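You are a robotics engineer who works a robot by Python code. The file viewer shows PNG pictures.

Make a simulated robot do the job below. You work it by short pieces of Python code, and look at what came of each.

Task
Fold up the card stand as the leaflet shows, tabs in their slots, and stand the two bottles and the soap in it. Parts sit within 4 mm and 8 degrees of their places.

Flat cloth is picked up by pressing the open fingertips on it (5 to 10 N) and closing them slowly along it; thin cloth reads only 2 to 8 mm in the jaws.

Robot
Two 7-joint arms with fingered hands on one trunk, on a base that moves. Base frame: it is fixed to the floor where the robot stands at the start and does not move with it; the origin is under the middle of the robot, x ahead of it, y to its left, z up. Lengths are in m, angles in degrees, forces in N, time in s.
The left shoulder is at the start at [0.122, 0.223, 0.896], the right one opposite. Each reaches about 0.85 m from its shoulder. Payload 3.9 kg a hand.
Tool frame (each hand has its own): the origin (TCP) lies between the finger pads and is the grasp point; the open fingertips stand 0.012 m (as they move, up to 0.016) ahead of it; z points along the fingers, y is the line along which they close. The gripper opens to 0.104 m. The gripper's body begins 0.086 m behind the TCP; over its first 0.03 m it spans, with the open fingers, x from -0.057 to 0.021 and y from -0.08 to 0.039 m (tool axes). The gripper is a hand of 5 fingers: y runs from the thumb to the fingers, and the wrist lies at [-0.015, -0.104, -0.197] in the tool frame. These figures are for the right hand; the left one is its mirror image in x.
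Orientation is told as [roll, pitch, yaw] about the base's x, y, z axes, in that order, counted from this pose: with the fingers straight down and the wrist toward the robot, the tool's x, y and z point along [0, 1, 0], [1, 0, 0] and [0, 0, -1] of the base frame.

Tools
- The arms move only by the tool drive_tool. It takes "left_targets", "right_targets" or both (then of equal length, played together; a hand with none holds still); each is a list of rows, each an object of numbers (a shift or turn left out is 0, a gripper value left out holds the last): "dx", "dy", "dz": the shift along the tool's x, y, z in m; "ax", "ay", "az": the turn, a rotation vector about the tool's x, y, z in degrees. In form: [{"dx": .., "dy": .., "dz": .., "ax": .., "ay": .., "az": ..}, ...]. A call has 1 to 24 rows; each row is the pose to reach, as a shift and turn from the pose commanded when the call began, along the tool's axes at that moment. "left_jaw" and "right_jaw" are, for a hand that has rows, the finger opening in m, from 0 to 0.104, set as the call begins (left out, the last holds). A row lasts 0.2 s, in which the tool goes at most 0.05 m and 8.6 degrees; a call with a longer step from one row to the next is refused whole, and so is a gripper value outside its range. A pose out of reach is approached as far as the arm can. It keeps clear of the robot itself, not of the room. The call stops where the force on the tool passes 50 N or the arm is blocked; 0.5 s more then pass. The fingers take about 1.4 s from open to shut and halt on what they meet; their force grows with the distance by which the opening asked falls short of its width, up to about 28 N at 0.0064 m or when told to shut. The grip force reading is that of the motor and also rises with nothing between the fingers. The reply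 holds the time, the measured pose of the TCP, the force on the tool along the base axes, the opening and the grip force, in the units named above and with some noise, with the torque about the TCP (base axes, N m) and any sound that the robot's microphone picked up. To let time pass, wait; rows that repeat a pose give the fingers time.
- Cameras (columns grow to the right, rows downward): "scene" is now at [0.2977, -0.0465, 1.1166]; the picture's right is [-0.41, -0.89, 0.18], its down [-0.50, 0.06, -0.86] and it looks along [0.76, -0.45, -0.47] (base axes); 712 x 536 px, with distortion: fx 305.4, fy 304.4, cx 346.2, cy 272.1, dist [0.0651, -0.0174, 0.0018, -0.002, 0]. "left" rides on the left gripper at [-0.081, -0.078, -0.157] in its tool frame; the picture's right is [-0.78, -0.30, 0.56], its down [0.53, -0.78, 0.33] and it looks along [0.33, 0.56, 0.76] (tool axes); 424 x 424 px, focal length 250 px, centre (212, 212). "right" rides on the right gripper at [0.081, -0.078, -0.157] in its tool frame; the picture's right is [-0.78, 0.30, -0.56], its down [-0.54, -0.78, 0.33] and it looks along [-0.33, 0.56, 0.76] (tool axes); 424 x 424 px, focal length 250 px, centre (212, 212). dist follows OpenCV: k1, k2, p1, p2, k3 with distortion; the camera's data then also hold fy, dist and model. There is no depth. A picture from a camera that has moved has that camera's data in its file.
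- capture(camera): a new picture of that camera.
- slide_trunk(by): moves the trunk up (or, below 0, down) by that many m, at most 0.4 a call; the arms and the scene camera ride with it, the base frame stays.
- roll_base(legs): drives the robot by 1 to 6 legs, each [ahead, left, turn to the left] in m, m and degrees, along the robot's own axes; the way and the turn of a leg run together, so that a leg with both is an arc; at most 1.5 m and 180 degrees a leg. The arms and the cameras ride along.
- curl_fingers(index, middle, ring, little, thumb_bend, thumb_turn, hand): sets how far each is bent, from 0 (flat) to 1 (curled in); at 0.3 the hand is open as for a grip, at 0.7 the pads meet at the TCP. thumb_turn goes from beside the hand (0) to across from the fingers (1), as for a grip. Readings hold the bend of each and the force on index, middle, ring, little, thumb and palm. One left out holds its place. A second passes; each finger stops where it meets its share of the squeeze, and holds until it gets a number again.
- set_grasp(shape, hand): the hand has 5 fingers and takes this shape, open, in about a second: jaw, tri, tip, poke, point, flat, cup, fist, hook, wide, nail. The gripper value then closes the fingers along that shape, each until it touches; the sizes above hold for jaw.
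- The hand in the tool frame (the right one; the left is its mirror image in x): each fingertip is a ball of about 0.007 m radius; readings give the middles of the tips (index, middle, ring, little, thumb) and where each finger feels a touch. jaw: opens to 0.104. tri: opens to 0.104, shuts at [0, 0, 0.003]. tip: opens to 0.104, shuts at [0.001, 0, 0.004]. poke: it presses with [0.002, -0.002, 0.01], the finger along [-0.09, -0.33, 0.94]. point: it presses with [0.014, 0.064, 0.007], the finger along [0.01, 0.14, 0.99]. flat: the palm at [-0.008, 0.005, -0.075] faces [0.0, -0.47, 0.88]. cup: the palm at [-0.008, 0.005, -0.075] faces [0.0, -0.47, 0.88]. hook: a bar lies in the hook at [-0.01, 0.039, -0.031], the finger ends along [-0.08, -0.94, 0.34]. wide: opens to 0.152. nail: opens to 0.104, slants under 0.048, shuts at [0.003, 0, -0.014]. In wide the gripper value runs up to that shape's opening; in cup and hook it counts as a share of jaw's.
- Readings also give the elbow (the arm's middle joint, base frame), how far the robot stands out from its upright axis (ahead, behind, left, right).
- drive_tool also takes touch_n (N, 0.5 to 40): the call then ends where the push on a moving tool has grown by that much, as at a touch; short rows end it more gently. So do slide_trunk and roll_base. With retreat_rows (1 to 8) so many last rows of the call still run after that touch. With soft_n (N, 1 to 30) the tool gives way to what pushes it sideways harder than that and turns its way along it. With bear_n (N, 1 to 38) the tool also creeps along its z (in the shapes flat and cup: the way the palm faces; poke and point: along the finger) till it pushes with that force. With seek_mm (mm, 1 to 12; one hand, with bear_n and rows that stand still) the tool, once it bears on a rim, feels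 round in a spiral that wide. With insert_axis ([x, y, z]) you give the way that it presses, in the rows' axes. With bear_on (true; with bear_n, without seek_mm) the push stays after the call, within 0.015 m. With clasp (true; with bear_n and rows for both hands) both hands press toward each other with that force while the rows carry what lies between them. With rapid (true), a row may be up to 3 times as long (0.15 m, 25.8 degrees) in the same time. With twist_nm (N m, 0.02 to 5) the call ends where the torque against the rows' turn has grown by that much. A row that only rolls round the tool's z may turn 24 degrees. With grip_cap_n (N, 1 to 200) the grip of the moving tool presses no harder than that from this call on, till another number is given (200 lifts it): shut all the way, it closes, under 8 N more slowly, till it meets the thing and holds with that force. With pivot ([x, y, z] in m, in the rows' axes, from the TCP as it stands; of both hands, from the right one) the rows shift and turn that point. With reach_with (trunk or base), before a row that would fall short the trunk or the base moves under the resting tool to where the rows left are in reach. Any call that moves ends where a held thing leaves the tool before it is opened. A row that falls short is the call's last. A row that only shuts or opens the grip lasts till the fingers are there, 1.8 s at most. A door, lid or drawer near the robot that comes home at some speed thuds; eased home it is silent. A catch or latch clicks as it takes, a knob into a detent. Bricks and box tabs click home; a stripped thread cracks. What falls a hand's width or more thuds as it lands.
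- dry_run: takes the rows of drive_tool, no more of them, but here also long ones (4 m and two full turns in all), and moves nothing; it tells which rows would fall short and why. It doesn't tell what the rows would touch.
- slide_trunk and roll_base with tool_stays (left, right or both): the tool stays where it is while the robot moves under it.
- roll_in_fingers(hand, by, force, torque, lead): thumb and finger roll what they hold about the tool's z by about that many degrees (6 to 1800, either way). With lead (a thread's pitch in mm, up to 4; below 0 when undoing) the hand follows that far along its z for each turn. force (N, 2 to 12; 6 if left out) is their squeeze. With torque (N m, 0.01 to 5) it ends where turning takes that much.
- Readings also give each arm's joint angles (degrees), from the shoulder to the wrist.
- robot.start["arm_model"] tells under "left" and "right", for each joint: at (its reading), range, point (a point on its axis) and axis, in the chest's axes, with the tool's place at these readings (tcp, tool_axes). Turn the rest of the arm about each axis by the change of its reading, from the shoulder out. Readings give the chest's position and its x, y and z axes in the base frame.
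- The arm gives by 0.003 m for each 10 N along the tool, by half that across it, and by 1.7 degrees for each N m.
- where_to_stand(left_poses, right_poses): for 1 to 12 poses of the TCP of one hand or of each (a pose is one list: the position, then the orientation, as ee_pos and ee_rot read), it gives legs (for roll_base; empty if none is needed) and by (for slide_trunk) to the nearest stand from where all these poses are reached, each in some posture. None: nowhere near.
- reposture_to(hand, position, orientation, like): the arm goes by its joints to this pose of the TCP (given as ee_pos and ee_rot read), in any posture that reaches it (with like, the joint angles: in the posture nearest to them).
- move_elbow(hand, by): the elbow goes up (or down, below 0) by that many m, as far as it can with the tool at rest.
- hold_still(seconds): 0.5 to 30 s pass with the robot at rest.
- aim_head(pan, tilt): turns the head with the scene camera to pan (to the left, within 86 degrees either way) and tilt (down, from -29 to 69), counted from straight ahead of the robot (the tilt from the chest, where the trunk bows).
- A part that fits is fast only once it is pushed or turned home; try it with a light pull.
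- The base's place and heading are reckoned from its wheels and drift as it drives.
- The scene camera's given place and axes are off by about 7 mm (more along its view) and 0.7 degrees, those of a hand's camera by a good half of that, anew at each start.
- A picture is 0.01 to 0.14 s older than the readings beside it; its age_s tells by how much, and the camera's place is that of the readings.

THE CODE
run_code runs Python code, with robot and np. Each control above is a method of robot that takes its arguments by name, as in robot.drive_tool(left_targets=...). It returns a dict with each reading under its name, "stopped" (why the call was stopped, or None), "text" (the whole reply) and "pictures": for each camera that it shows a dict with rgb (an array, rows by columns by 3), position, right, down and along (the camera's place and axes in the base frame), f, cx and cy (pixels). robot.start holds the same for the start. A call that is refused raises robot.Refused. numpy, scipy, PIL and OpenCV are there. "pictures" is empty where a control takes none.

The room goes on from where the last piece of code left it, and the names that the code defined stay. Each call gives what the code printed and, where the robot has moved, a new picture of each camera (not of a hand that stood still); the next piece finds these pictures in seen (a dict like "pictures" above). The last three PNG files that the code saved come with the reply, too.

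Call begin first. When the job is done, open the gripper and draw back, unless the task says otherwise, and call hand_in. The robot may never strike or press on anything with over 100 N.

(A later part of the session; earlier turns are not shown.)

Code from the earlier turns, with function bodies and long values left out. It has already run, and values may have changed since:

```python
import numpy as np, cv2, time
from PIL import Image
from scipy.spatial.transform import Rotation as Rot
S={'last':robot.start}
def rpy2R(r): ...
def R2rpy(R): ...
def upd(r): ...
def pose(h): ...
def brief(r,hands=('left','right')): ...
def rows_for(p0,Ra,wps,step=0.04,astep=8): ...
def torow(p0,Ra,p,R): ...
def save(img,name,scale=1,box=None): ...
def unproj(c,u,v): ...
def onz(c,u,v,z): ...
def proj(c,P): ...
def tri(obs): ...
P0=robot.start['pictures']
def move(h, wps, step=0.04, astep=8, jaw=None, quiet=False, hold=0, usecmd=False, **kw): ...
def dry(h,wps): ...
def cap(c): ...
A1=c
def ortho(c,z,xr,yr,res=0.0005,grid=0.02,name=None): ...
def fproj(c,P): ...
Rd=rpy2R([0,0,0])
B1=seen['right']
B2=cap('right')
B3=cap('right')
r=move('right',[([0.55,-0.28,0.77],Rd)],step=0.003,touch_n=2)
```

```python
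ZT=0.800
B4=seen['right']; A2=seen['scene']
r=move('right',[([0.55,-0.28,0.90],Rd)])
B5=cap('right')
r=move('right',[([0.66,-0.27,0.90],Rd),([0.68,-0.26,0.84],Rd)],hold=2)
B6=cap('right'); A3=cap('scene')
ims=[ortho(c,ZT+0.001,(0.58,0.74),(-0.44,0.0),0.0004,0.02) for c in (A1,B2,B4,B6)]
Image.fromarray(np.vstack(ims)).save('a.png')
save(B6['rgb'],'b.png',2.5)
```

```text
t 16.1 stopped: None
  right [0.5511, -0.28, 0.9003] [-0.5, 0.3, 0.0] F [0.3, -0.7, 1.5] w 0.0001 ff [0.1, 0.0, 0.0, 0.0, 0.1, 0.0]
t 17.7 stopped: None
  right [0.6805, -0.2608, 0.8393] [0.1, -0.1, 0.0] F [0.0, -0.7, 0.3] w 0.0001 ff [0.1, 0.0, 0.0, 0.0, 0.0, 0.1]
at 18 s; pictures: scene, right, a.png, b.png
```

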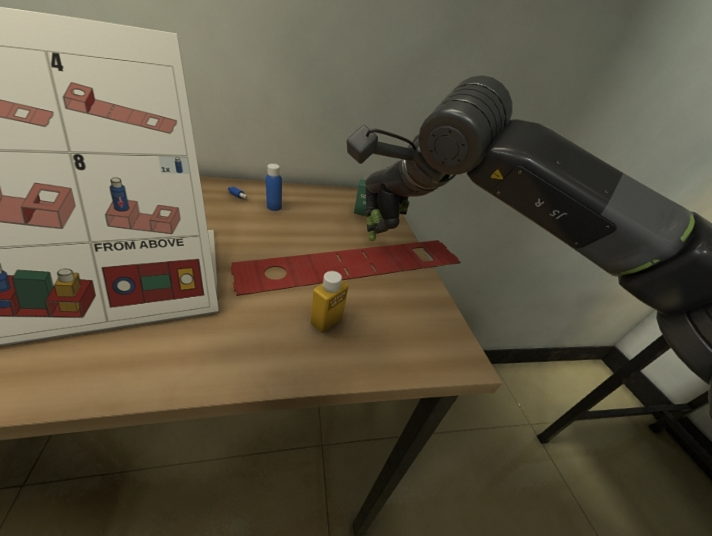

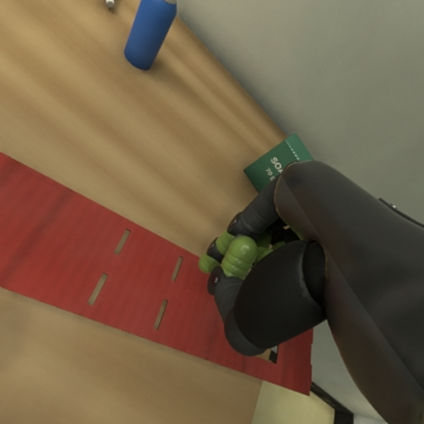

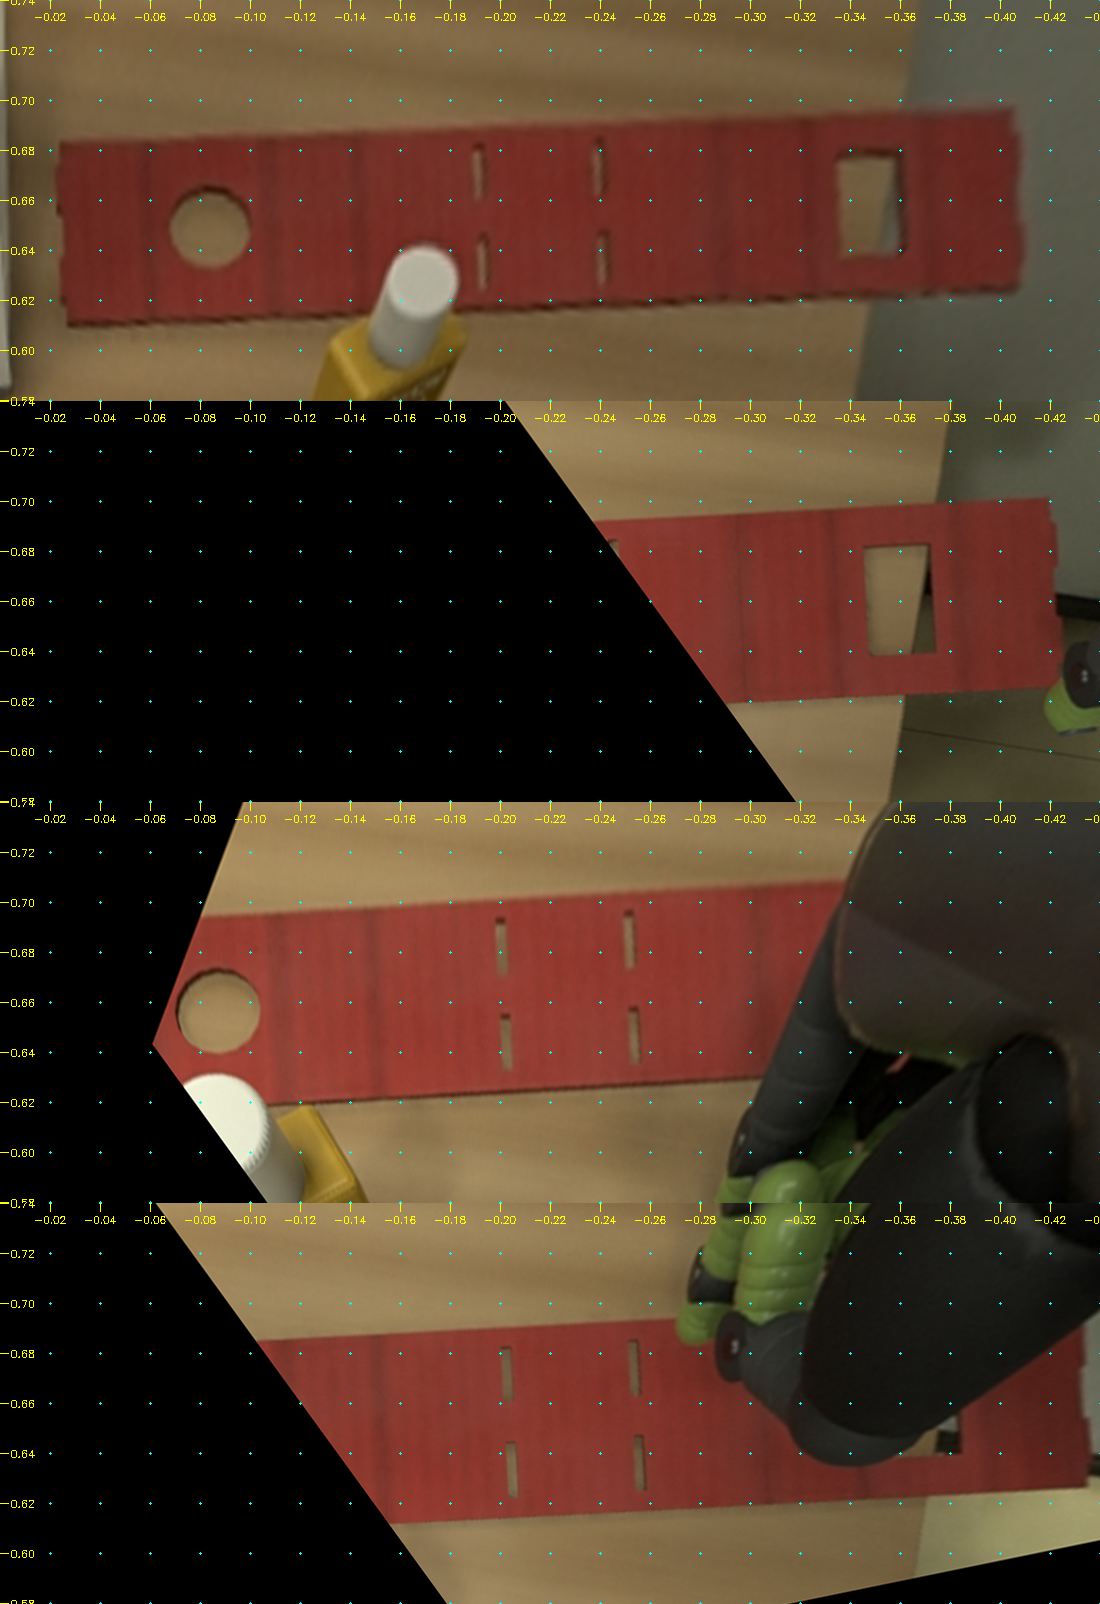

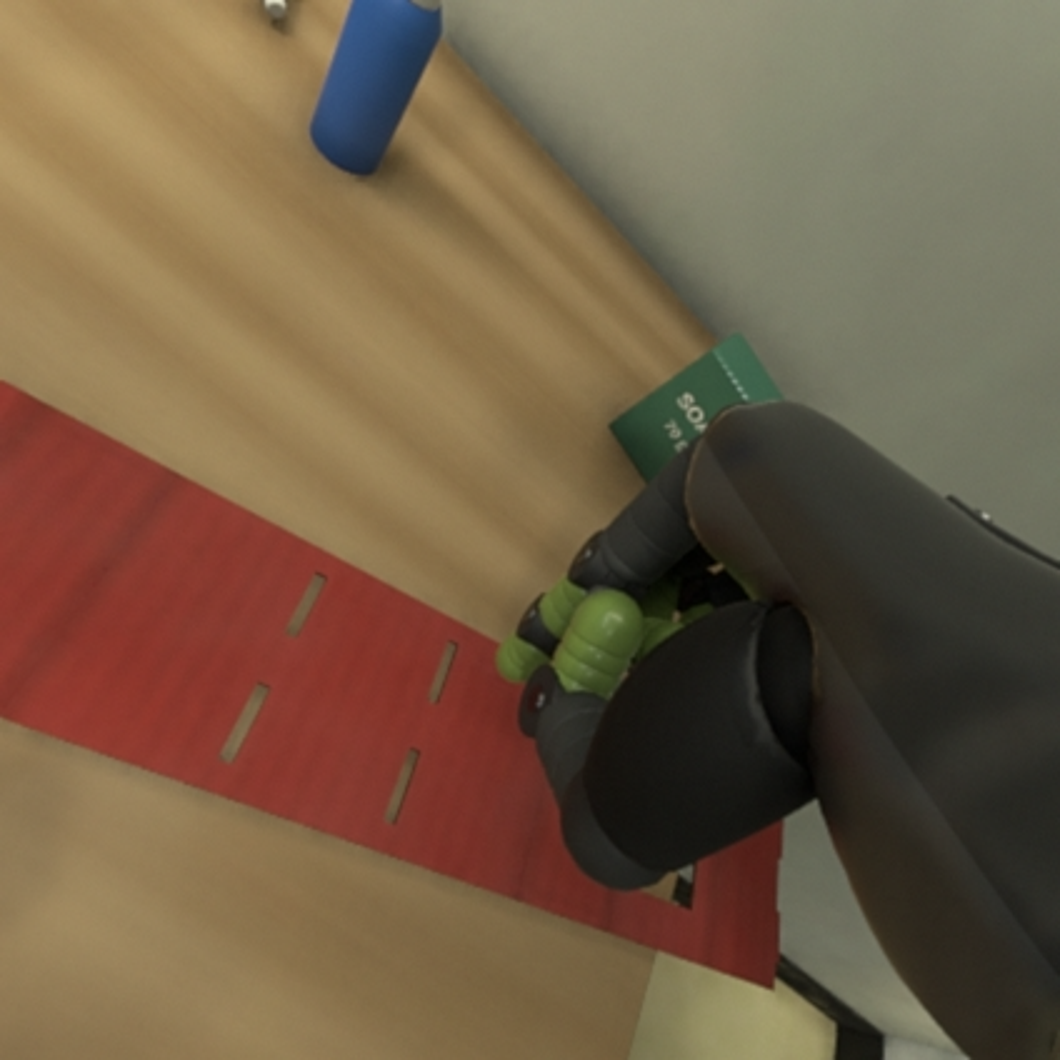

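```python
VR=[P0['right'],B1,B2,B3,B4,B5,B6]; VS=[P0['scene'],A1,A2,A3]
views=[([0.66,-0.27,0.93],[0,0,35]),([0.66,-0.22,0.93],[0,-25,20]),([0.62,-0.30,0.90],[25,-20,45]),([0.60,-0.30,0.92],[0,15,-20])]
print(dry('right',[(p,rpy2R(o)) for p,o in views]))
ims=[]
for p,o in views:
    r=move('right',[(p,rpy2R(o))],hold=3)
    c=cap('right'); VR.append(c); ims.append(c['rgb'])
Image.fromarray(np.hstack(ims)).save('a.png')
```

```text
right hand would fall short: row 1, 2, 3, 4 (row 1: joint 7 at its end (1 is at the shoulder); short by 0.026 m and 10.0 degrees; another posture of the arm reaches the last pose; with reach_with the robot looks for a place from which the rows are in reach)
right fingertips at the last pose, as now bent (base frame): [[0.598, -0.298, 0.918], [0.604, -0.313, 0.967], [0.597, -0.327, 0.976], [0.592, -0.338, 0.982], [0.608, -0.298, 0.961]]
t 19.0 stopped: None
  right [0.6643, -0.2679, 0.9065] [0.0, -0.3, 25.1] F [-0.5, 0.9, -0.5] w 0.0001 ff [0.0, 0.0, 0.0, 0.0, 0.1, 0.0]
t 20.5 stopped: None
  right [0.6605, -0.2215, 0.9289] [-0.3, -24.9, 20.3] F [0.1, 0.9, 0.4] w 0.0001 ff [0.0, 0.1, 0.0, 0.0, 0.0, 0.0]
t 21.6 stopped: None
  right [0.6471, -0.2486, 0.9194] [8.9, -22.0, 28.6] F [-0.8, 0.5, 0.6] w 0.0001 ff [0.0, 0.0, 0.0, 0.1, 0.1, 0.1]
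t 23.9 stopped: None
  right [0.5992, -0.2989, 0.9203] [0.0, 14.9, -20.0] F [-0.2, -0.9, 0.0] w 0.0001 ff [0.1, 0.0, 0.0, 0.0, 0.0, 0.0]
at 24 s; pictures: scene, right, a.png
```

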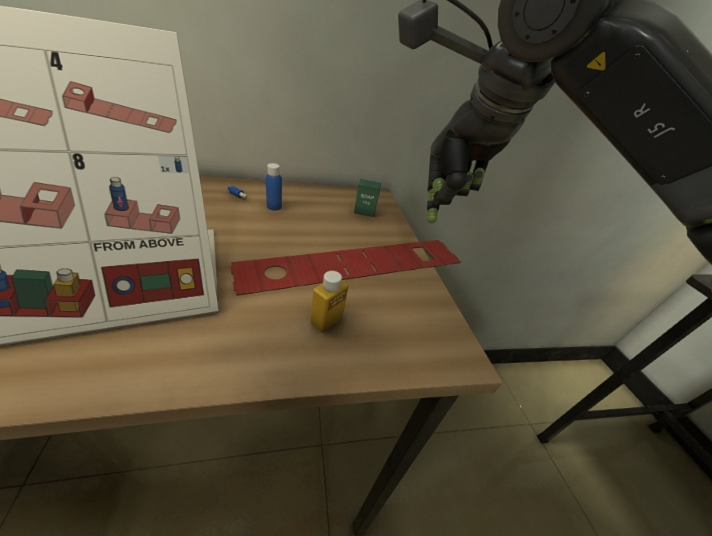

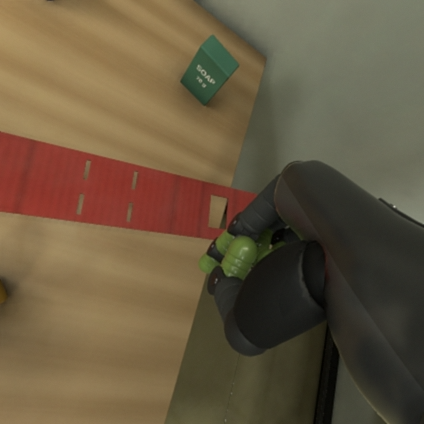

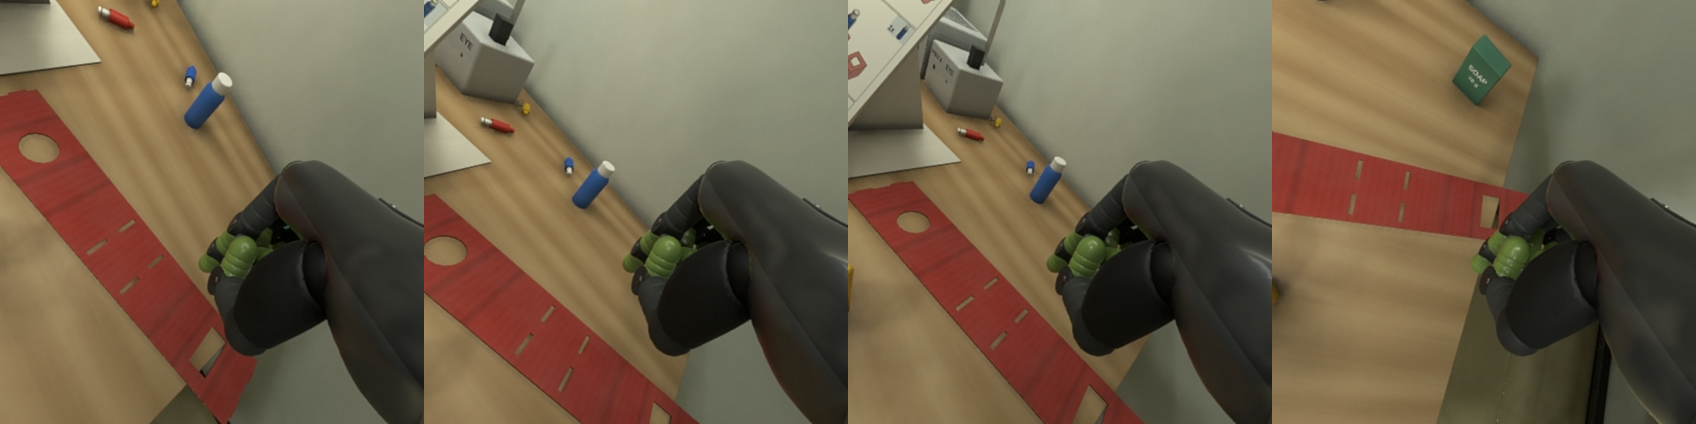

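```python
from scipy.optimize import least_squares
from scipy import ndimage as ndi
def redness(img):
    f=img.astype(float)+2
    return (f[...,0]-f[...,1])/(f[...,0]+f[...,1])
def redpts(c,thr=0.30):
    f=c['rgb'].astype(np.float32)
    g=f[...,1]*1.75-f[...,0]     # <0 on red card
    G=cv2.resize(g,None,fx=4,fy=4,interpolation=cv2.INTER_CUBIC)
    m=(G<12).astype(np.uint8)
    m&=(cv2.resize(f[...,0],None,fx=4,fy=4)>40).astype(np.uint8)
    cs,_=cv2.findContours(m,cv2.RETR_LIST,cv2.CHAIN_APPROX_NONE)
    pts=np.vstack([x[::5,0] for x in cs if len(x)>30]).astype(float)
    pts=(pts+0.5)/4-0.5
    H,W=g.shape
    k=(pts[:,0]>2)&(pts[:,1]>2)&(pts[:,0]<W-3)&(pts[:,1]<H-3)
    return pts[k]
def rays(c,pts):
    K=np.array([[c['f'],0,c['cx']],[0,c.get('fy',c['f']),c['cy']],[0,0,1]])
    n=cv2.undistortPoints(pts[:,None,:].astype(float),K,np.array(c['dist']) if 'dist' in c else None)[:,0]
    return np.c_[n,np.ones(len(n))]
def camRT(c,off):
    M=np.stack([c['right'],c['down'],c['along']],1)
    return np.array(c['position'])+M@off[:3], M@Rot.from_rotvec(off[3:]).as_matrix()
def fix(c,off):
    o,M=camRT(c,off); d=dict(c); d.update(position=o,right=M[:,0],down=M[:,1],along=M[:,2]); return d
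def sbox(u,v,cu,cv,hu,hv):
    a=np.abs(u-cu)-hu;b=np.abs(v-cv)-hv
    return np.hypot(np.maximum(a,0),np.maximum(b,0))+np.minimum(np.maximum(a,b),0)
DN=['HL','HW','tab','tv','thw','su','shu','sv','shv','cu','cr','ru','rhu','rhv']
D0=np.array([0.201,0.0375,0.002,0.0195,0.0095,0.0257,0.0022,0.0195,0.0115,0.140,0.0168,0.140,0.0135,0.022])
def sdf(u,v,D):
    HL,HW,tab,tv,thw,su,shu,sv,shv,cu,cr,ru,rhu,rhv=D
    au,av=np.abs(u),np.abs(v)
    s=np.minimum(sbox(u,v,0,0,HL,HW),sbox(au,av,HL-0.01,tv,0.01+tab,thw))
    s=np.maximum(s,-sbox(au,av,su,sv,shu,shv))
    s=np.maximum(s,-(np.hypot(u-cu,v)-cr))
    s=np.maximum(s,-sbox(u,v,-ru,0,rhu,rhv))
    return s
def cardres(c,n,off,cp,D,th=0.0015):
    o,M=camRT(c,off); d=n@M.T; out=[]
    for z in (ZT+th,ZT):
        t=(z-o[2])/np.minimum(d[:,2],-1e-3); P=o[:2]+d[:,:2]*t[:,None]-cp[:2]
        ca,sa=np.cos(cp[2]),np.sin(cp[2])
        v=P[:,0]*ca+P[:,1]*sa; u=-P[:,0]*sa+P[:,1]*ca
        out.append(sdf(u,v,D))
    return np.minimum(*out)
obs=[('right',c) for c in VR]+[('scene',c) for c in VS]+[('left',P0['left'])]
cp0=np.array([0.657,-0.227,np.radians(2.3)])
data=[]
for k,c in obs:
    n=rays(c,redpts(c)); r_=cardres(c,n,np.zeros(6),cp0,D0)
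    data.append((k,c,n[np.abs(r_)<0.022]))
def unpack(x): return x[:3],x[3:17],{'right':x[17:23],'scene':x[23:29],'left':x[29:35]},x[35:38]
def res(x):
    cp,D,off,b=unpack(x)
    bb=dict(right=b[0],scene=b[1],left=b[2])
    o=[(cardres(c,n,off[k],cp,D)-bb[k])*1000 for k,c,n in data]
    pr=[off[k]/np.array([.004,.004,.006,.007,.007,.007])/(1 if k!='scene' else 1.8)*0.5 for k in off]
    return np.concatenate(o+pr+[(D-D0)/0.01,b/0.0003])
x=np.r_[cp0,D0,np.zeros(21)]
for fs in (6,3,1,0.4):
    x=least_squares(res,x,loss='cauchy',f_scale=fs,x_scale=0.001,max_nfev=30).x
cp,D,OFF,b=unpack(x)
print(cp,np.degrees(cp[2]));print(dict(zip(DN,np.round(D*1000,2))),b)
for k in OFF: print(k,OFF[k][:3]*1000,np.degrees(OFF[k][3:]))
for k,c,n in data:
    e=cardres(c,n,OFF[k],cp,D)*1000; print(k,len(n),np.round(np.median(np.abs(e)),2),end='; ')
ims=[ortho(fix(c,OFF[k]),ZT+0.0015,(0.60,0.72),(-0.45,-0.01),0.0004,0.02) for k,c in (obs[2],obs[4],obs[6],obs[7],obs[12])]
Image.fromarray(np.vstack(ims)).save('a.png')
```

```text
[ 0.6573 -0.2283  0.0454] 2.5985658228751873
{'HL': np.float64(188.94), 'HW': np.float64(35.38), 'tab': np.float64(2.02), 'tv': np.float64(18.02), 'thw': np.float64(8.32), 'su': np.float64(23.86), 'shu': np.float64(1.99), 'sv': np.float64(21.44), 'shv': np.float64(13.69), 'cu': np.float64(131.09), 'cr': np.float64(16.12), 'ru': np.float64(131.16), 'rhu': np.float64(12.66), 'rhv': np.float64(20.78)} [ 0.      0.0003 -0.0001]
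right [-3.1096  1.8838 13.1136] [0.2949 0.1    0.4591]
scene [12.1438 -3.6436 10.107 ] [ 0.0253 -0.1398 -0.2996]
left [ 7.0267  0.4213 -6.7344] [ 0.0595 -0.0384 -0.0433]
right 477 0.5; right 550 0.97; right 501 0.19; right 620 0.5; right 614 0.22; right 575 0.24; right 762 0.74; right 821 0.28; right 590 0.36; right 671 0.31; right 650 0.22; scene 543 0.4; scene 506 0.38; scene 404 0.37; scene 502 0.41; left 200 0.14;
at 24 s; pictures: a.png
```

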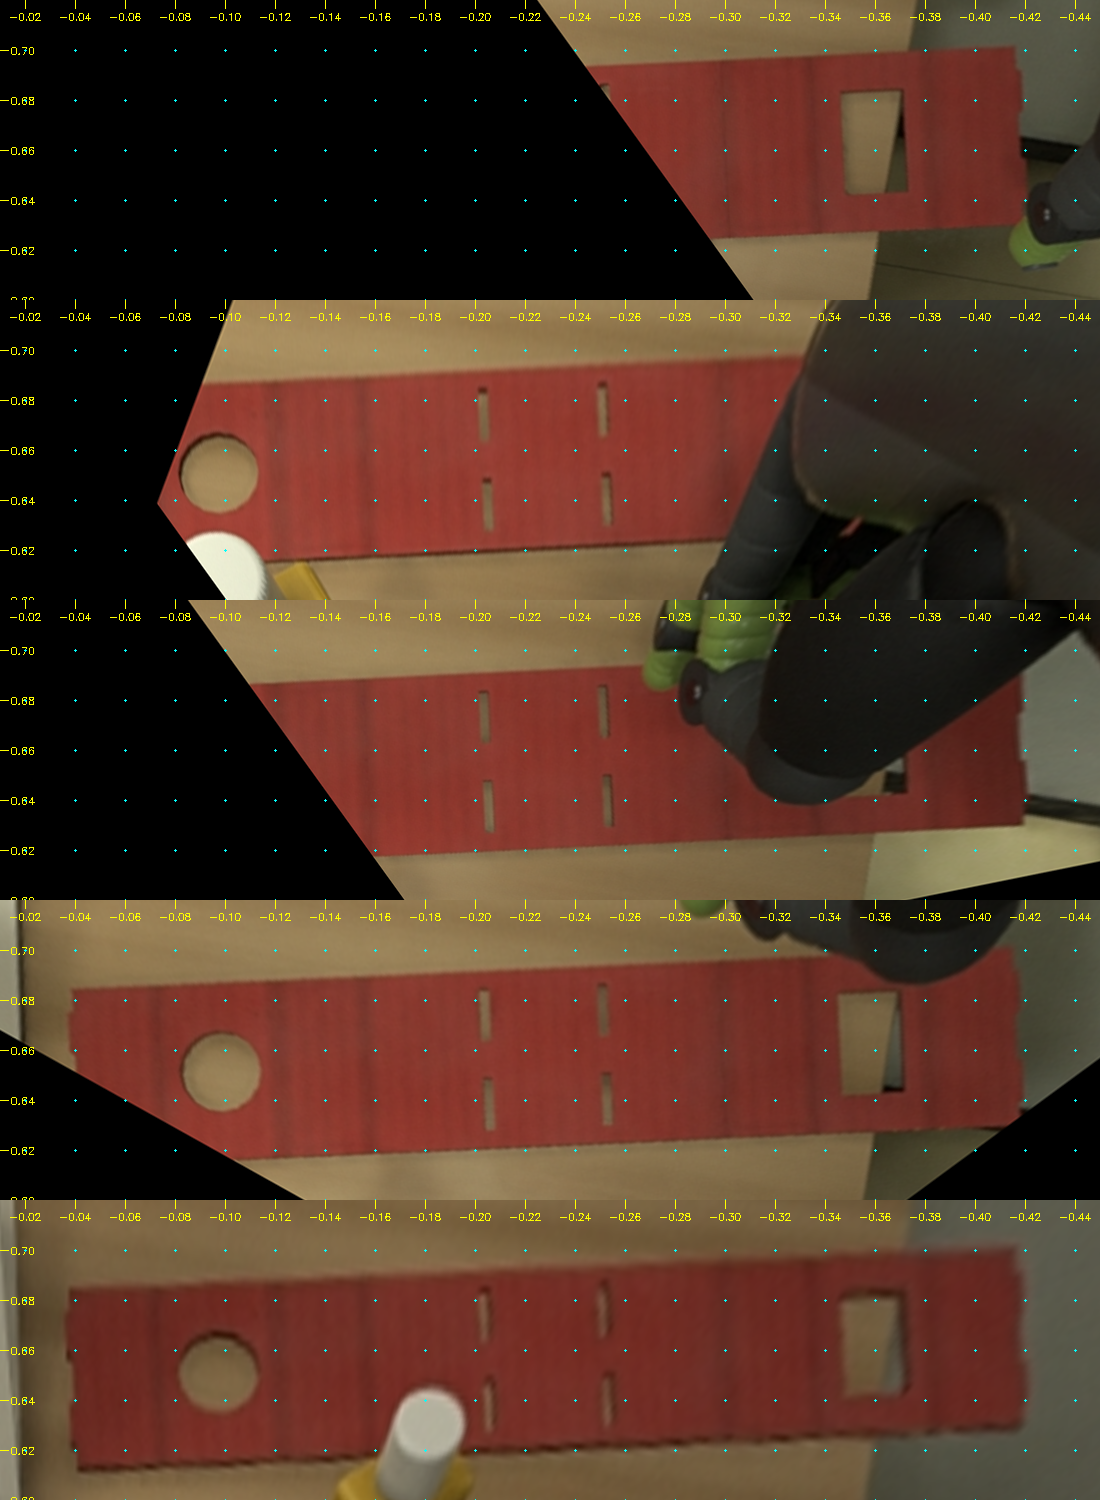

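```python
keep=[i for i in range(len(obs)) if i not in (1,3,5)]
data=[]
for i in keep:
    k,c=obs[i]; n=rays(c,redpts(c)); r_=cardres(c,n,OFF[k],cp,D)
    data.append((k,c,n[np.abs(r_)<0.004]))
D0=D.copy(); D0[7]=0.018; D0[8]=0.0103
xs=np.r_[cp,D0,x[17:],np.zeros(3)]
def res2(x):
    cp,D,off,b=unpack(x); fs=dict(right=x[38],scene=x[39],left=x[40])
    bb=dict(right=b[0],scene=b[1],left=b[2])
    o=[(cardres(c,n*np.array([1+fs[k],1+fs[k],1]),off[k],cp,D)-bb[k])*1000 for k,c,n in data]
    pr=[off[k]/np.array([.004,.004,.008,.007,.007,.007])/(1 if k!='scene' else 1.8)*0.3 for k in off]
    return np.concatenate(o+pr+[(D-D0)/0.01,b/0.0003,x[38:]/FS])
for FS in (0.05,1e-5):
    x2=xs.copy()
    for fs in (1,0.4):
        o=least_squares(res2,x2,loss='cauchy',f_scale=fs,x_scale=0.001,max_nfev=30); x2=o.x
    cp,D,OFF,b=unpack(x2)
    print('cost',o.cost,'fs',x2[38:],cp,np.degrees(cp[2]));print({a:float(b_) for a,b_ in zip(DN,np.round(D*1000,2))},b)
    for k in OFF: print(k,OFF[k][:3]*1000,np.degrees(OFF[k][3:]))
p=np.array([0.6814,-0.4003,0.85])
for off in (np.zeros(6),OFF['right']):
    print(fproj(fix(B2,off),[p+Rd@np.array(t) for t in ([0.0059,0.0587,0.0023],[0,-0.059,0.0024],[0.0018,-0.0004,0.0029])]))
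# crease profile
def cardpt(cp,u,v,w=0.0015):
    ca,sa=np.cos(cp[2]),np.sin(cp[2]); u=np.asarray(u,float);v=np.asarray(v,float)
    return np.stack([cp[0]+v*ca-u*sa,cp[1]+v*sa+u*ca,ZT+w+0*u+0*v],-1)
us=np.arange(-0.195,0.195,0.00025); 
import matplotlib
```

```text
cost 373.4443756819312 fs [0.0057 0.0138 0.0052] [ 0.6574 -0.2281  0.0468] 2.6819432032123833
{'HL': 188.9, 'HW': 35.36, 'tab': 2.03, 'tv': 18.02, 'thw': 8.19, 'su': 23.84, 'shu': 2.01, 'sv': 18.0, 'shv': 10.13, 'cu': 131.02, 'cr': 16.08, 'ru': 131.13, 'rhu': 12.63, 'rhv': 20.7} [-0.      0.0003 -0.0001]
right [-3.1313  1.5628 14.3621] [0.2796 0.105  0.4084]
scene [13.2202 -3.4222 16.801 ] [ 0.0546 -0.2985 -0.3419]
left [ 7.1904 -0.102  -5.2799] [-0.0684 -0.0645 -0.0795]
cost 380.3606336957125 fs [0. 0. 0.] [ 0.6573 -0.2281  0.0462] 2.6471547406442184
{'HL': 189.08, 'HW': 35.38, 'tab': 2.05, 'tv': 18.0, 'thw': 8.22, 'su': 23.85, 'shu': 2.02, 'sv': 18.02, 'shv': 10.16, 'cu': 131.19, 'cr': 16.11, 'ru': 131.18, 'rhu': 12.6, 'rhv': 20.73} [-0.      0.0003 -0.0001]
right [-3.2418  1.6989 12.9481] [0.293  0.129  0.4256]
scene [11.4954 -3.221  10.0292] [ 0.0738 -0.0893 -0.3188]
left [ 7.0982  0.4678 -7.1084] [ 0.0056 -0.083  -0.0784]
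[[223.2104 196.9175]
 [179.8423 338.9129]
 [205.7907 257.3534]]
[[227.056  195.1418]
 [182.8856 349.0952]
 [209.6471 259.5968]]
Traceback (most recent call last):
  File "code12", line 30, in <module>
    import matplotlib
ModuleNotFoundError: No module named 'matplotlib'
at 24 s; pictures: none, as the robot has not moved
```

```python
def F(k,c): return fix(c,OFF[k])
vs=np.r_[np.arange(-0.033,-0.024,0.0005),np.arange(0.024,0.033,0.0005)]
U,V=np.meshgrid(us,np.arange(-0.033,0.033,0.0005))
strips=[]
for c in (B2,B4,B6,VR[7],VR[8],VR[9]):
    uv=fproj(F('right',c),cardpt(cp,U.ravel(),V.ravel())).astype(np.float32)
    im=cv2.remap(c['rgb'],uv[:,0].reshape(U.shape),uv[:,1].reshape(U.shape),cv2.INTER_CUBIC).astype(float)
    m=(im[...,0]>1.9*im[...,1])&(im[...,0]>60)
    prof=(im[...,0]*m).sum(0)/np.maximum(m.sum(0),1); ok=m.sum(0)>30
    d=prof-ndi.median_filter(prof,61); d=ndi.gaussian_filter1d(d,3)*ndi.binary_erosion(ok,iterations=20)
    idx=[i for i in range(10,len(d)-10) if d[i]==d[i-10:i+10].min() and d[i]<-3.0]
    print([(round(us[i]*1000,1),round(d[i],1)) for i in idx])
sc=F('scene',A1)
ortho(sc,ZT,(0.38,0.95),(-0.44,0.12),0.0006,0.05,'a.png')
save(A1['rgb'],'b.png',8,(295,250,365,335))
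save(P0['right']['rgb'],'c.png',8,(30,75,100,150))
```

```text
[(np.float64(-154.5), np.float64(-6.2)), (np.float64(-144.0), np.float64(-7.5)), (np.float64(-107.2), np.float64(-9.7)), (np.float64(-71.7), np.float64(-7.2))]
[(np.float64(-71.2), np.float64(-6.6)), (np.float64(-25.5), np.float64(-7.3)), (np.float64(24.5), np.float64(-7.0)), (np.float64(72.5), np.float64(-11.7)), (np.float64(106.8), np.float64(-7.8)), (np.float64(140.8), np.float64(-3.2))]
[(np.float64(-71.5), np.float64(-4.9)), (np.float64(-26.0), np.float64(-6.3)), (np.float64(72.0), np.float64(-10.5))]
[(np.float64(-153.5), np.float64(-5.6)), (np.float64(-106.2), np.float64(-7.9)), (np.float64(-71.0), np.float64(-6.1)), (np.float64(26.3), np.float64(-3.2)), (np.float64(71.8), np.float64(-10.2)), (np.float64(106.3), np.float64(-7.7)), (np.float64(154.8), np.float64(-10.0))]
[(np.float64(-104.5), np.float64(-8.6)), (np.float64(-69.0), np.float64(-5.8)), (np.float64(-24.5), np.float64(-6.7)), (np.float64(74.0), np.float64(-10.2)), (np.float64(108.5), np.float64(-6.7)), (np.float64(157.3), np.float64(-9.3))]
[(np.float64(-153.0), np.float64(-5.7)), (np.float64(-106.0), np.float64(-8.4)), (np.float64(-70.5), np.float64(-5.9)), (np.float64(-26.5), np.float64(-4.9)), (np.float64(-20.0), np.float64(-3.2)), (np.float64(26.5), np.float64(-5.2)), (np.float64(72.3), np.float64(-9.1)), (np.float64(106.8), np.float64(-6.7)), (np.float64(155.0), np.float64(-9.0))]
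at 24 s; pictures: a.png, b.png, c.png
```

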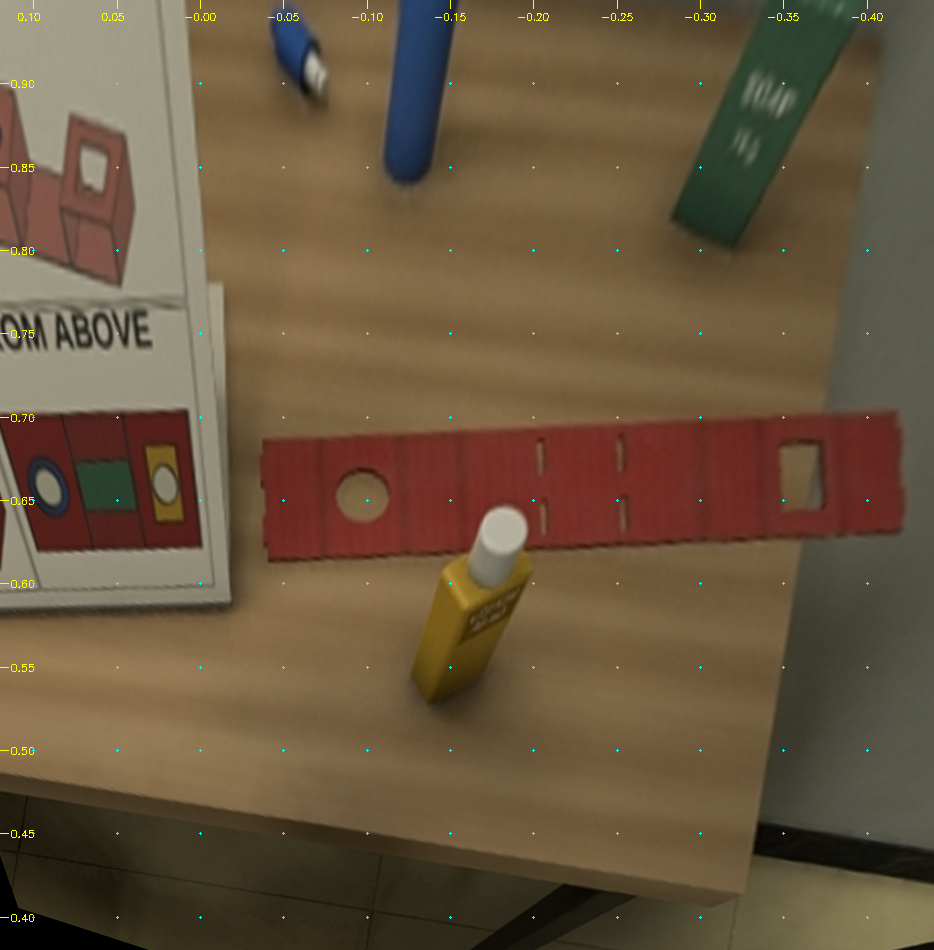

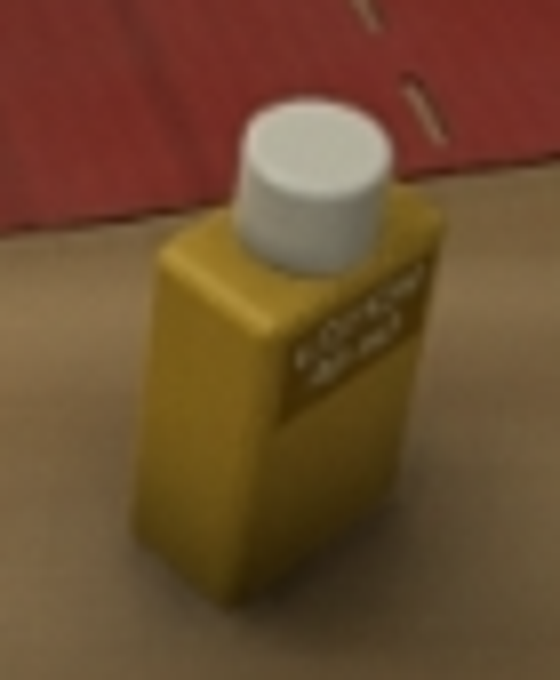

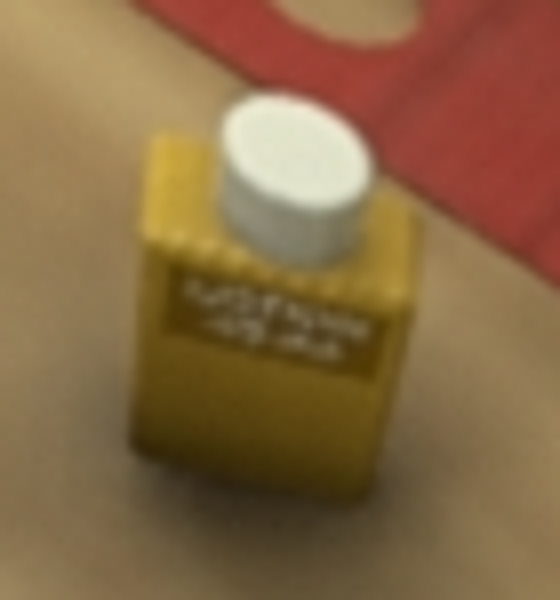

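```python
def px(box,s,u,v): return box[0]+(u+0.5)/s-0.5, box[1]+(v+0.5)/s-0.5
r0=F('right',P0['right']); bs=(295,250);br=(30,75)
def t2(a,b): return tri([(sc,*px(bs,8,*a)),(r0,*px(br,8,*b))])
print('cap',t2((316,148),(297,150)))
print('near top',t2((268,332),(142,245)))
print('right top',t2((445,215),(412,300)))
print('left top',t2((160,258),(152,135)))
print('near bot',onz(sc,*px(bs,8,230,607),ZT),onz(r0,*px(br,8,132,455),ZT))
print('right bot',onz(sc,*px(bs,8,398,490),ZT),onz(r0,*px(br,8,372,503),ZT))
print('left bot',onz(sc,*px(bs,8,132,535),ZT))
print('blue cap',tri([(sc,273.3,156),(F('right',VR[7]),224,79),(F('right',VR[8]),608-424,166)]))
# arm model
AM=robot.start['arm_model']
def fk(h,q,full=False):
    m=AM[h]; T=np.eye(4); pts=[];axs=[]
    for i in range(7):
        a=np.array(m['axis'][i]);a=a/np.linalg.norm(a);p=np.array(m['point'][i])
        pts.append(T[:3,:3]@p+T[:3,3]);axs.append(T[:3,:3]@a)
        th=np.radians(q[i]-m['at'][i]);K=np.array([[0,-a[2],a[1]],[a[2],0,-a[0]],[-a[1],a[0],0]])
        Rr=np.eye(3)+np.sin(th)*K+(1-np.cos(th))*K@K
        Ti=np.eye(4);Ti[:3,:3]=Rr;Ti[:3,3]=p-Rr@p;T=T@Ti
    P=T[:3,:3]@np.array(m['tcp'])+T[:3,3];R=T[:3,:3]@np.array(m['tool_axes']).T
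    return (P,R,np.array(pts),np.array(axs)) if full else (P,R)
def chest():
    return np.array(S['last']['chest position']),np.array(S['last']['chest axes']).T
cP,cR=chest()
for h in ('left','right'):
    P,R,pts,axs=fk(h,S['last'][h+'_joint angles'],True)
    print(h,cP+cR@P,R2rpy(cR@R),pose(h)[0],S['last'][h+'_ee_rot'],S['last'][h+'_joint angles']);print(cP+pts@cR.T)
print(S['last']['text'])
```

```text
cap (array([ 0.5442, -0.1466,  0.8776]), [0.0001, 0.0001])
near top (array([ 0.5242, -0.1361,  0.8617]), [0.0009, 0.0009])
right top (array([ 0.5444, -0.1681,  0.8621]), [0.0001, 0.0001])
left top (array([ 0.5428, -0.1253,  0.8612]), [0.0001, 0.0001])
near bot [ 0.5281 -0.1374  0.8   ] [ 0.5269 -0.1356  0.8   ]
right bot [ 0.5461 -0.1705  0.8   ] [ 0.5468 -0.1688  0.8   ]
left bot [ 0.5451 -0.1261  0.8   ]
blue cap (array([ 0.8484, -0.124 ,  0.8835]), [0.0003, 0.0007, 0.0009])
left [0.4191 0.332  1.0481] [-0.024   0.0087  0.0205] [0.4215 0.3312 1.0482] [0.1, 0.2, 0.0] [158.5, 66.4, -71.5, 105.7, 101.3, -114.4, 42.3]
[[0.1204 0.1545 0.9025]
 [0.1205 0.224  0.9025]
 [0.148  0.314  0.9305]
 [0.2197 0.5167 1.0129]
 [0.2551 0.4731 1.0941]
 [0.3146 0.3471 1.2453]
 [0.3477 0.347  1.2014]]
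right [ 0.5977 -0.2985  0.9218] [  0.0426  14.7521 -19.9638] [ 0.5992 -0.2989  0.9203] [0.0, 14.9, -20.0] [133.4, 48.6, -77.1, 85.2, -97.5, 106.8, -126.5]
[[ 0.1205 -0.1526  0.9029]
 [ 0.1205 -0.2221  0.903 ]
 [ 0.1813 -0.2958  0.926 ]
 [ 0.3354 -0.4548  0.989 ]
 [ 0.4101 -0.4147  1.0397]
 [ 0.5449 -0.2954  1.1391]
 [ 0.5644 -0.3025  1.0882]]
clock: 23.9
left_ee_pos: [0.4215, 0.3312, 1.0482]
left_ee_rot: [0.1, 0.2, 0.0]
left_wrist_force: [0.2, 0.5, 0.2]
left_mean force: [0.13, -0.09, 0.14]
left_wrist_torque: [-0.02, -0.02, 0.0]
left_grip_width: 0.1035
left_finger_force: 0.2
left_shape: jaw
left_bend: [0.3, 0.3, 0.3, 0.3, 0.3, 0.97]
left_finger forces: [0.1, 0.0, 0.1, 0.1, 0.0, 0.0]
left_fingertips: [[-0.0058, 0.0578, 0.0032], [0.0113, 0.0587, 0.0044], [0.0282, 0.0594, -0.0003], [0.0434, 0.057, -0.0183], [0.0001, -0.0595, 0.0024]]
left_joint angles: [158.5, 66.4, -71.5, 105.7, 101.3, -114.4, 42.3]
left_elbow: [0.2163, 0.5158, 1.013]
right_ee_pos: [0.5992, -0.2989, 0.9203]
right_ee_rot: [0.0, 14.9, -20.0]
right_wrist_force: [-0.2, -0.9, 0.0]
right_mean force: [-0.15, -0.18, -0.53]
right_wrist_torque: [0.0, 0.0, 0.04]
right_grip_width: 0.0001
right_finger_force: 0.1
right_shape: poke
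right_bend: [0.71, 0.93, 0.95, 0.96, 1.0, 1.0]
right_finger forces: [0.1, 0.0, 0.0, 0.0, 0.0, 0.0]
right_fingertips: [[0.0029, -0.001, 0.0035], [-0.0087, -0.0027, -0.0467], [-0.0244, -0.0075, -0.0552], [-0.0365, -0.0091, -0.0613], [0.0067, -0.0034, -0.0408]]
right_joint angles: [133.4, 48.6, -77.1, 85.2, -97.5, 106.8, -126.5]
right_elbow: [0.3319, -0.4563, 0.9892]
right joints allow a turn about the tool's z of: [80.0, -40.0]
trunk travel left (down, up): [-0.052, 0.339]
robot x, y, heading: [-0.0001, -0.0009, 0.1]
stands out: [0.663, 0.456, 0.588, 0.528]
chest position: [0.0861, -0.0001, 0.9174]
chest axes: [[0.921, -0.0001, -0.3896], [0.0, 1.0, -0.0002], [0.3896, 0.0002, 0.921]]
head pan, tilt: [-20.0, 17.9]
at 24 s; pictures: none, as the robot has not moved
```

```python
LIM={h:np.array(AM[h]['range']) for h in AM}
def ik(h,P,R,q0,ch=None,it=60,wmid=0.02,qref=None):
    cP,cR=ch if ch else chest()
    Pc=cR.T@(np.array(P)-cP);Rc=cR.T@R;q=np.array(q0,float);lo,hi=LIM[h].T;mid=(lo+hi)/2 if qref is None else np.array(qref);half=(hi-lo)/2
    for i in range(it):
        p,Rr,pts,axs=fk(h,q,True)
        e=np.r_[Pc-p,0.2*Rot.from_matrix(Rc@Rr.T).as_rotvec()]
        J=np.vstack([np.cross(axs,p-pts).T,0.2*axs.T])
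        Ji=J.T@np.linalg.inv(J@J.T+1e-4*np.eye(6))
        g=-((q-mid)/half)**3*wmid*5*(i<it-8)
        dq=Ji@e+(np.eye(7)-np.linalg.pinv(J)@J)@g
        m=np.abs(dq).max()
        if m>0.3:dq*=0.3/m
        q=np.clip(q+np.degrees(dq),lo+1,hi-1)
    p,Rr=fk(h,q);err=np.linalg.norm(np.r_[Pc-p,0.2*Rot.from_matrix(Rc@Rr.T).as_rotvec()])
    return q,err
def iks(h,P,R,ch=None,n=30,seed=0):
    rs=np.random.RandomState(seed);out=[];lo,hi=LIM[h].T
    for i in range(n):
        q,e=ik(h,P,R,lo+(hi-lo)*(0.1+0.8*rs.rand(7)),ch,it=80,wmid=0.05)
        if e<0.002 and all(np.abs(q-o).max()>25 for o in out): out.append(q)
    return out
def elbow(h,q,ch=None):
    cP,cR=ch if ch else chest(); return cP+cR@fk(h,q,True)[2][3]
U1,L1,L2,L3=0.0716,0.0351,0.0477,0.0345
def wing(cp,side,a1,a2,a3,s,vg,zh=0.0009):
    # side +1: wing A (+u). returns grip point, d (to the tab), n (inner face)
    ev=np.array([np.cos(cp[2]),np.sin(cp[2]),0]);eu=np.array([-np.sin(cp[2]),np.cos(cp[2]),0])*side;ez=np.array([0,0,1.])
    dd=lambda a: eu*np.cos(np.radians(a))+ez*np.sin(np.radians(a))
    P=np.array([cp[0],cp[1],ZT+zh])+ev*vg+eu*U1+dd(a1)*L1+dd(a1+a2)*L2+dd(a1+a2+a3)*s
    return P,dd(a1+a2+a3),dd(a1+a2+a3+90),ev
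def wingpose(cp,side,a1,a2,a3,s=0.017,vg=-0.025,sw=0,zh=0.0009):
    P,d,n,ev=wing(cp,side,a1,a2,a3,s,vg,zh)
    y=-n; z=ev*np.cos(np.radians(sw))+d*np.sin(np.radians(sw)); return P,np.stack([np.cross(y,z),y,z],1)
seq=[(a,0,0) for a in range(0,90,10)]+[(90,a,0) for a in range(0,90,10)]+[(90,90,a) for a in range(0,91,10)]
cpn=np.array([0.461,-0.187,0.0])
cP,cR=chest()
for bx,by in ((-0.30,-0.19),(-0.22,-0.19),(-0.30,-0.30)):
    ch=(cP+np.array([bx,by,0]),cR)
    for h,side in (('left',1),):
        for q0 in iks(h,*wingpose(cpn,side,0,0,0),ch,n=16):
            q=q0;qs=[q];ok=True
            for a in seq:
                qn,e=ik(h,*wingpose(cpn,side,*a),q,ch,it=18,wmid=0.03)
                if e>0.003 or np.abs(qn-q).max()>35: ok=False;break
                q=qn;qs.append(q)
            print((bx,by),h,np.round(q0),'->',a,np.round(q),'elb',np.round(elbow(h,q0,ch),2),np.round(elbow(h,q,ch),2),ok)
r=upd(robot.aim_head(pan=-80,tilt=25)); c=cap('scene'); E1=c; save(c['rgb'],'a.png')
r=upd(robot.aim_head(pan=80,tilt=25)); c=cap('scene'); E2=c
```

```text
(-0.3, -0.19) left [ 107.   40.  -82.  103. -142.   72.   69.] -> (90, 60, 0) [ 133.  -10. -144.   82. -158.  109.    1.] elb [0.08 0.23 0.88] [ 0.13 -0.04  1.  ] False
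(-0.3, -0.19) left [ 64. -20.   5. 103. 162.  89.  -9.] -> (90, 90, 90) [ 124.   31. -118.  101.  151.   36. -138.] elb [ 0.04 -0.07  0.68] [0.11 0.19 0.95] True
(-0.3, -0.19) left [ 64. -22.   8. 103. -20. -88. 168.] -> (90, 90, 90) [ 97.  35. -81. 101.  -9. -27.  -4.] elb [ 0.04 -0.09  0.69] [0.09 0.21 0.83] True
(-0.3, -0.19) left [ 106.   40.  -81.  103.   38.  -73. -112.] -> (90, 50, 0) [ 135.  -10. -142.   82.   28. -107. -171.] elb [0.08 0.23 0.88] [ 0.12 -0.04  1.01] False
(-0.22, -0.19) left [ 106.   46.  -81.  121. -144.   82.   76.] -> (90, 40, 0) [ 146.  -13. -141.  100. -134.  114.   27.] elb [0.14 0.25 0.88] [ 0.17 -0.05  1.06] False
(-0.22, -0.19) left [ 55. -19.  -1. 121. 162.  99.  -9.] -> (90, 90, 90) [ 125.   36. -118.  118.  157.   48. -148.] elb [ 0.08 -0.07  0.65] [0.17 0.21 0.95] True
(-0.22, -0.19) left [ 55. -22.   1. 121. -20. -98. 168.] -> (90, 90, 90) [ 87.  39. -73. 118.  -6. -39. -15.] elb [ 0.08 -0.09  0.66] [0.14 0.23 0.79] True
(-0.22, -0.19) left [ 106.   46.  -81.  121.   37.  -82. -104.] -> (90, 40, 0) [ 146.  -13. -141.  100.   46. -114. -153.] elb [0.14 0.25 0.88] [ 0.17 -0.05  1.06] False
(-0.22, -0.19) left [-33. 144.  49. 121.  44. -59. -76.] -> (20, 0, 0) [-32. 146.  52. 120.  48. -66. -85.] elb [0.13 0.22 1.04] [0.14 0.2  1.05] False
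(-0.3, -0.3) left [  98.   54.  -70.  104. -137.   65.   54.] -> (90, 50, 0) [ 138.    6. -145.   95. -162.  108.   12.] elb [0.02 0.18 0.86] [ 0.12 -0.05  1.03] False
(-0.3, -0.3) left [ 72. -22.  30. 104. 163.  89. -33.] -> (90, 90, 90) [ 70.  41. -43. 103.  43. -21. -73.] elb [ 0.07 -0.19  0.72] [0.02 0.13 0.74] True
(-0.3, -0.3) left [ 71. -20.  28. 104. -16. -90. 149.] -> (90, 90, 90) [100.  51. -86. 103. -22. -15.  13.] elb [ 0.06 -0.18  0.71] [0.04 0.17 0.86] True
(-0.3, -0.3) left [ 103.   55.  -76.  104.   44.  -63. -124.] -> (90, 50, 0) [ 136.    8. -142.   95.   14. -108. -171.] elb [0.02 0.18 0.87] [ 0.13 -0.04  1.02] False
at 28 s; pictures: scene, a.png
```

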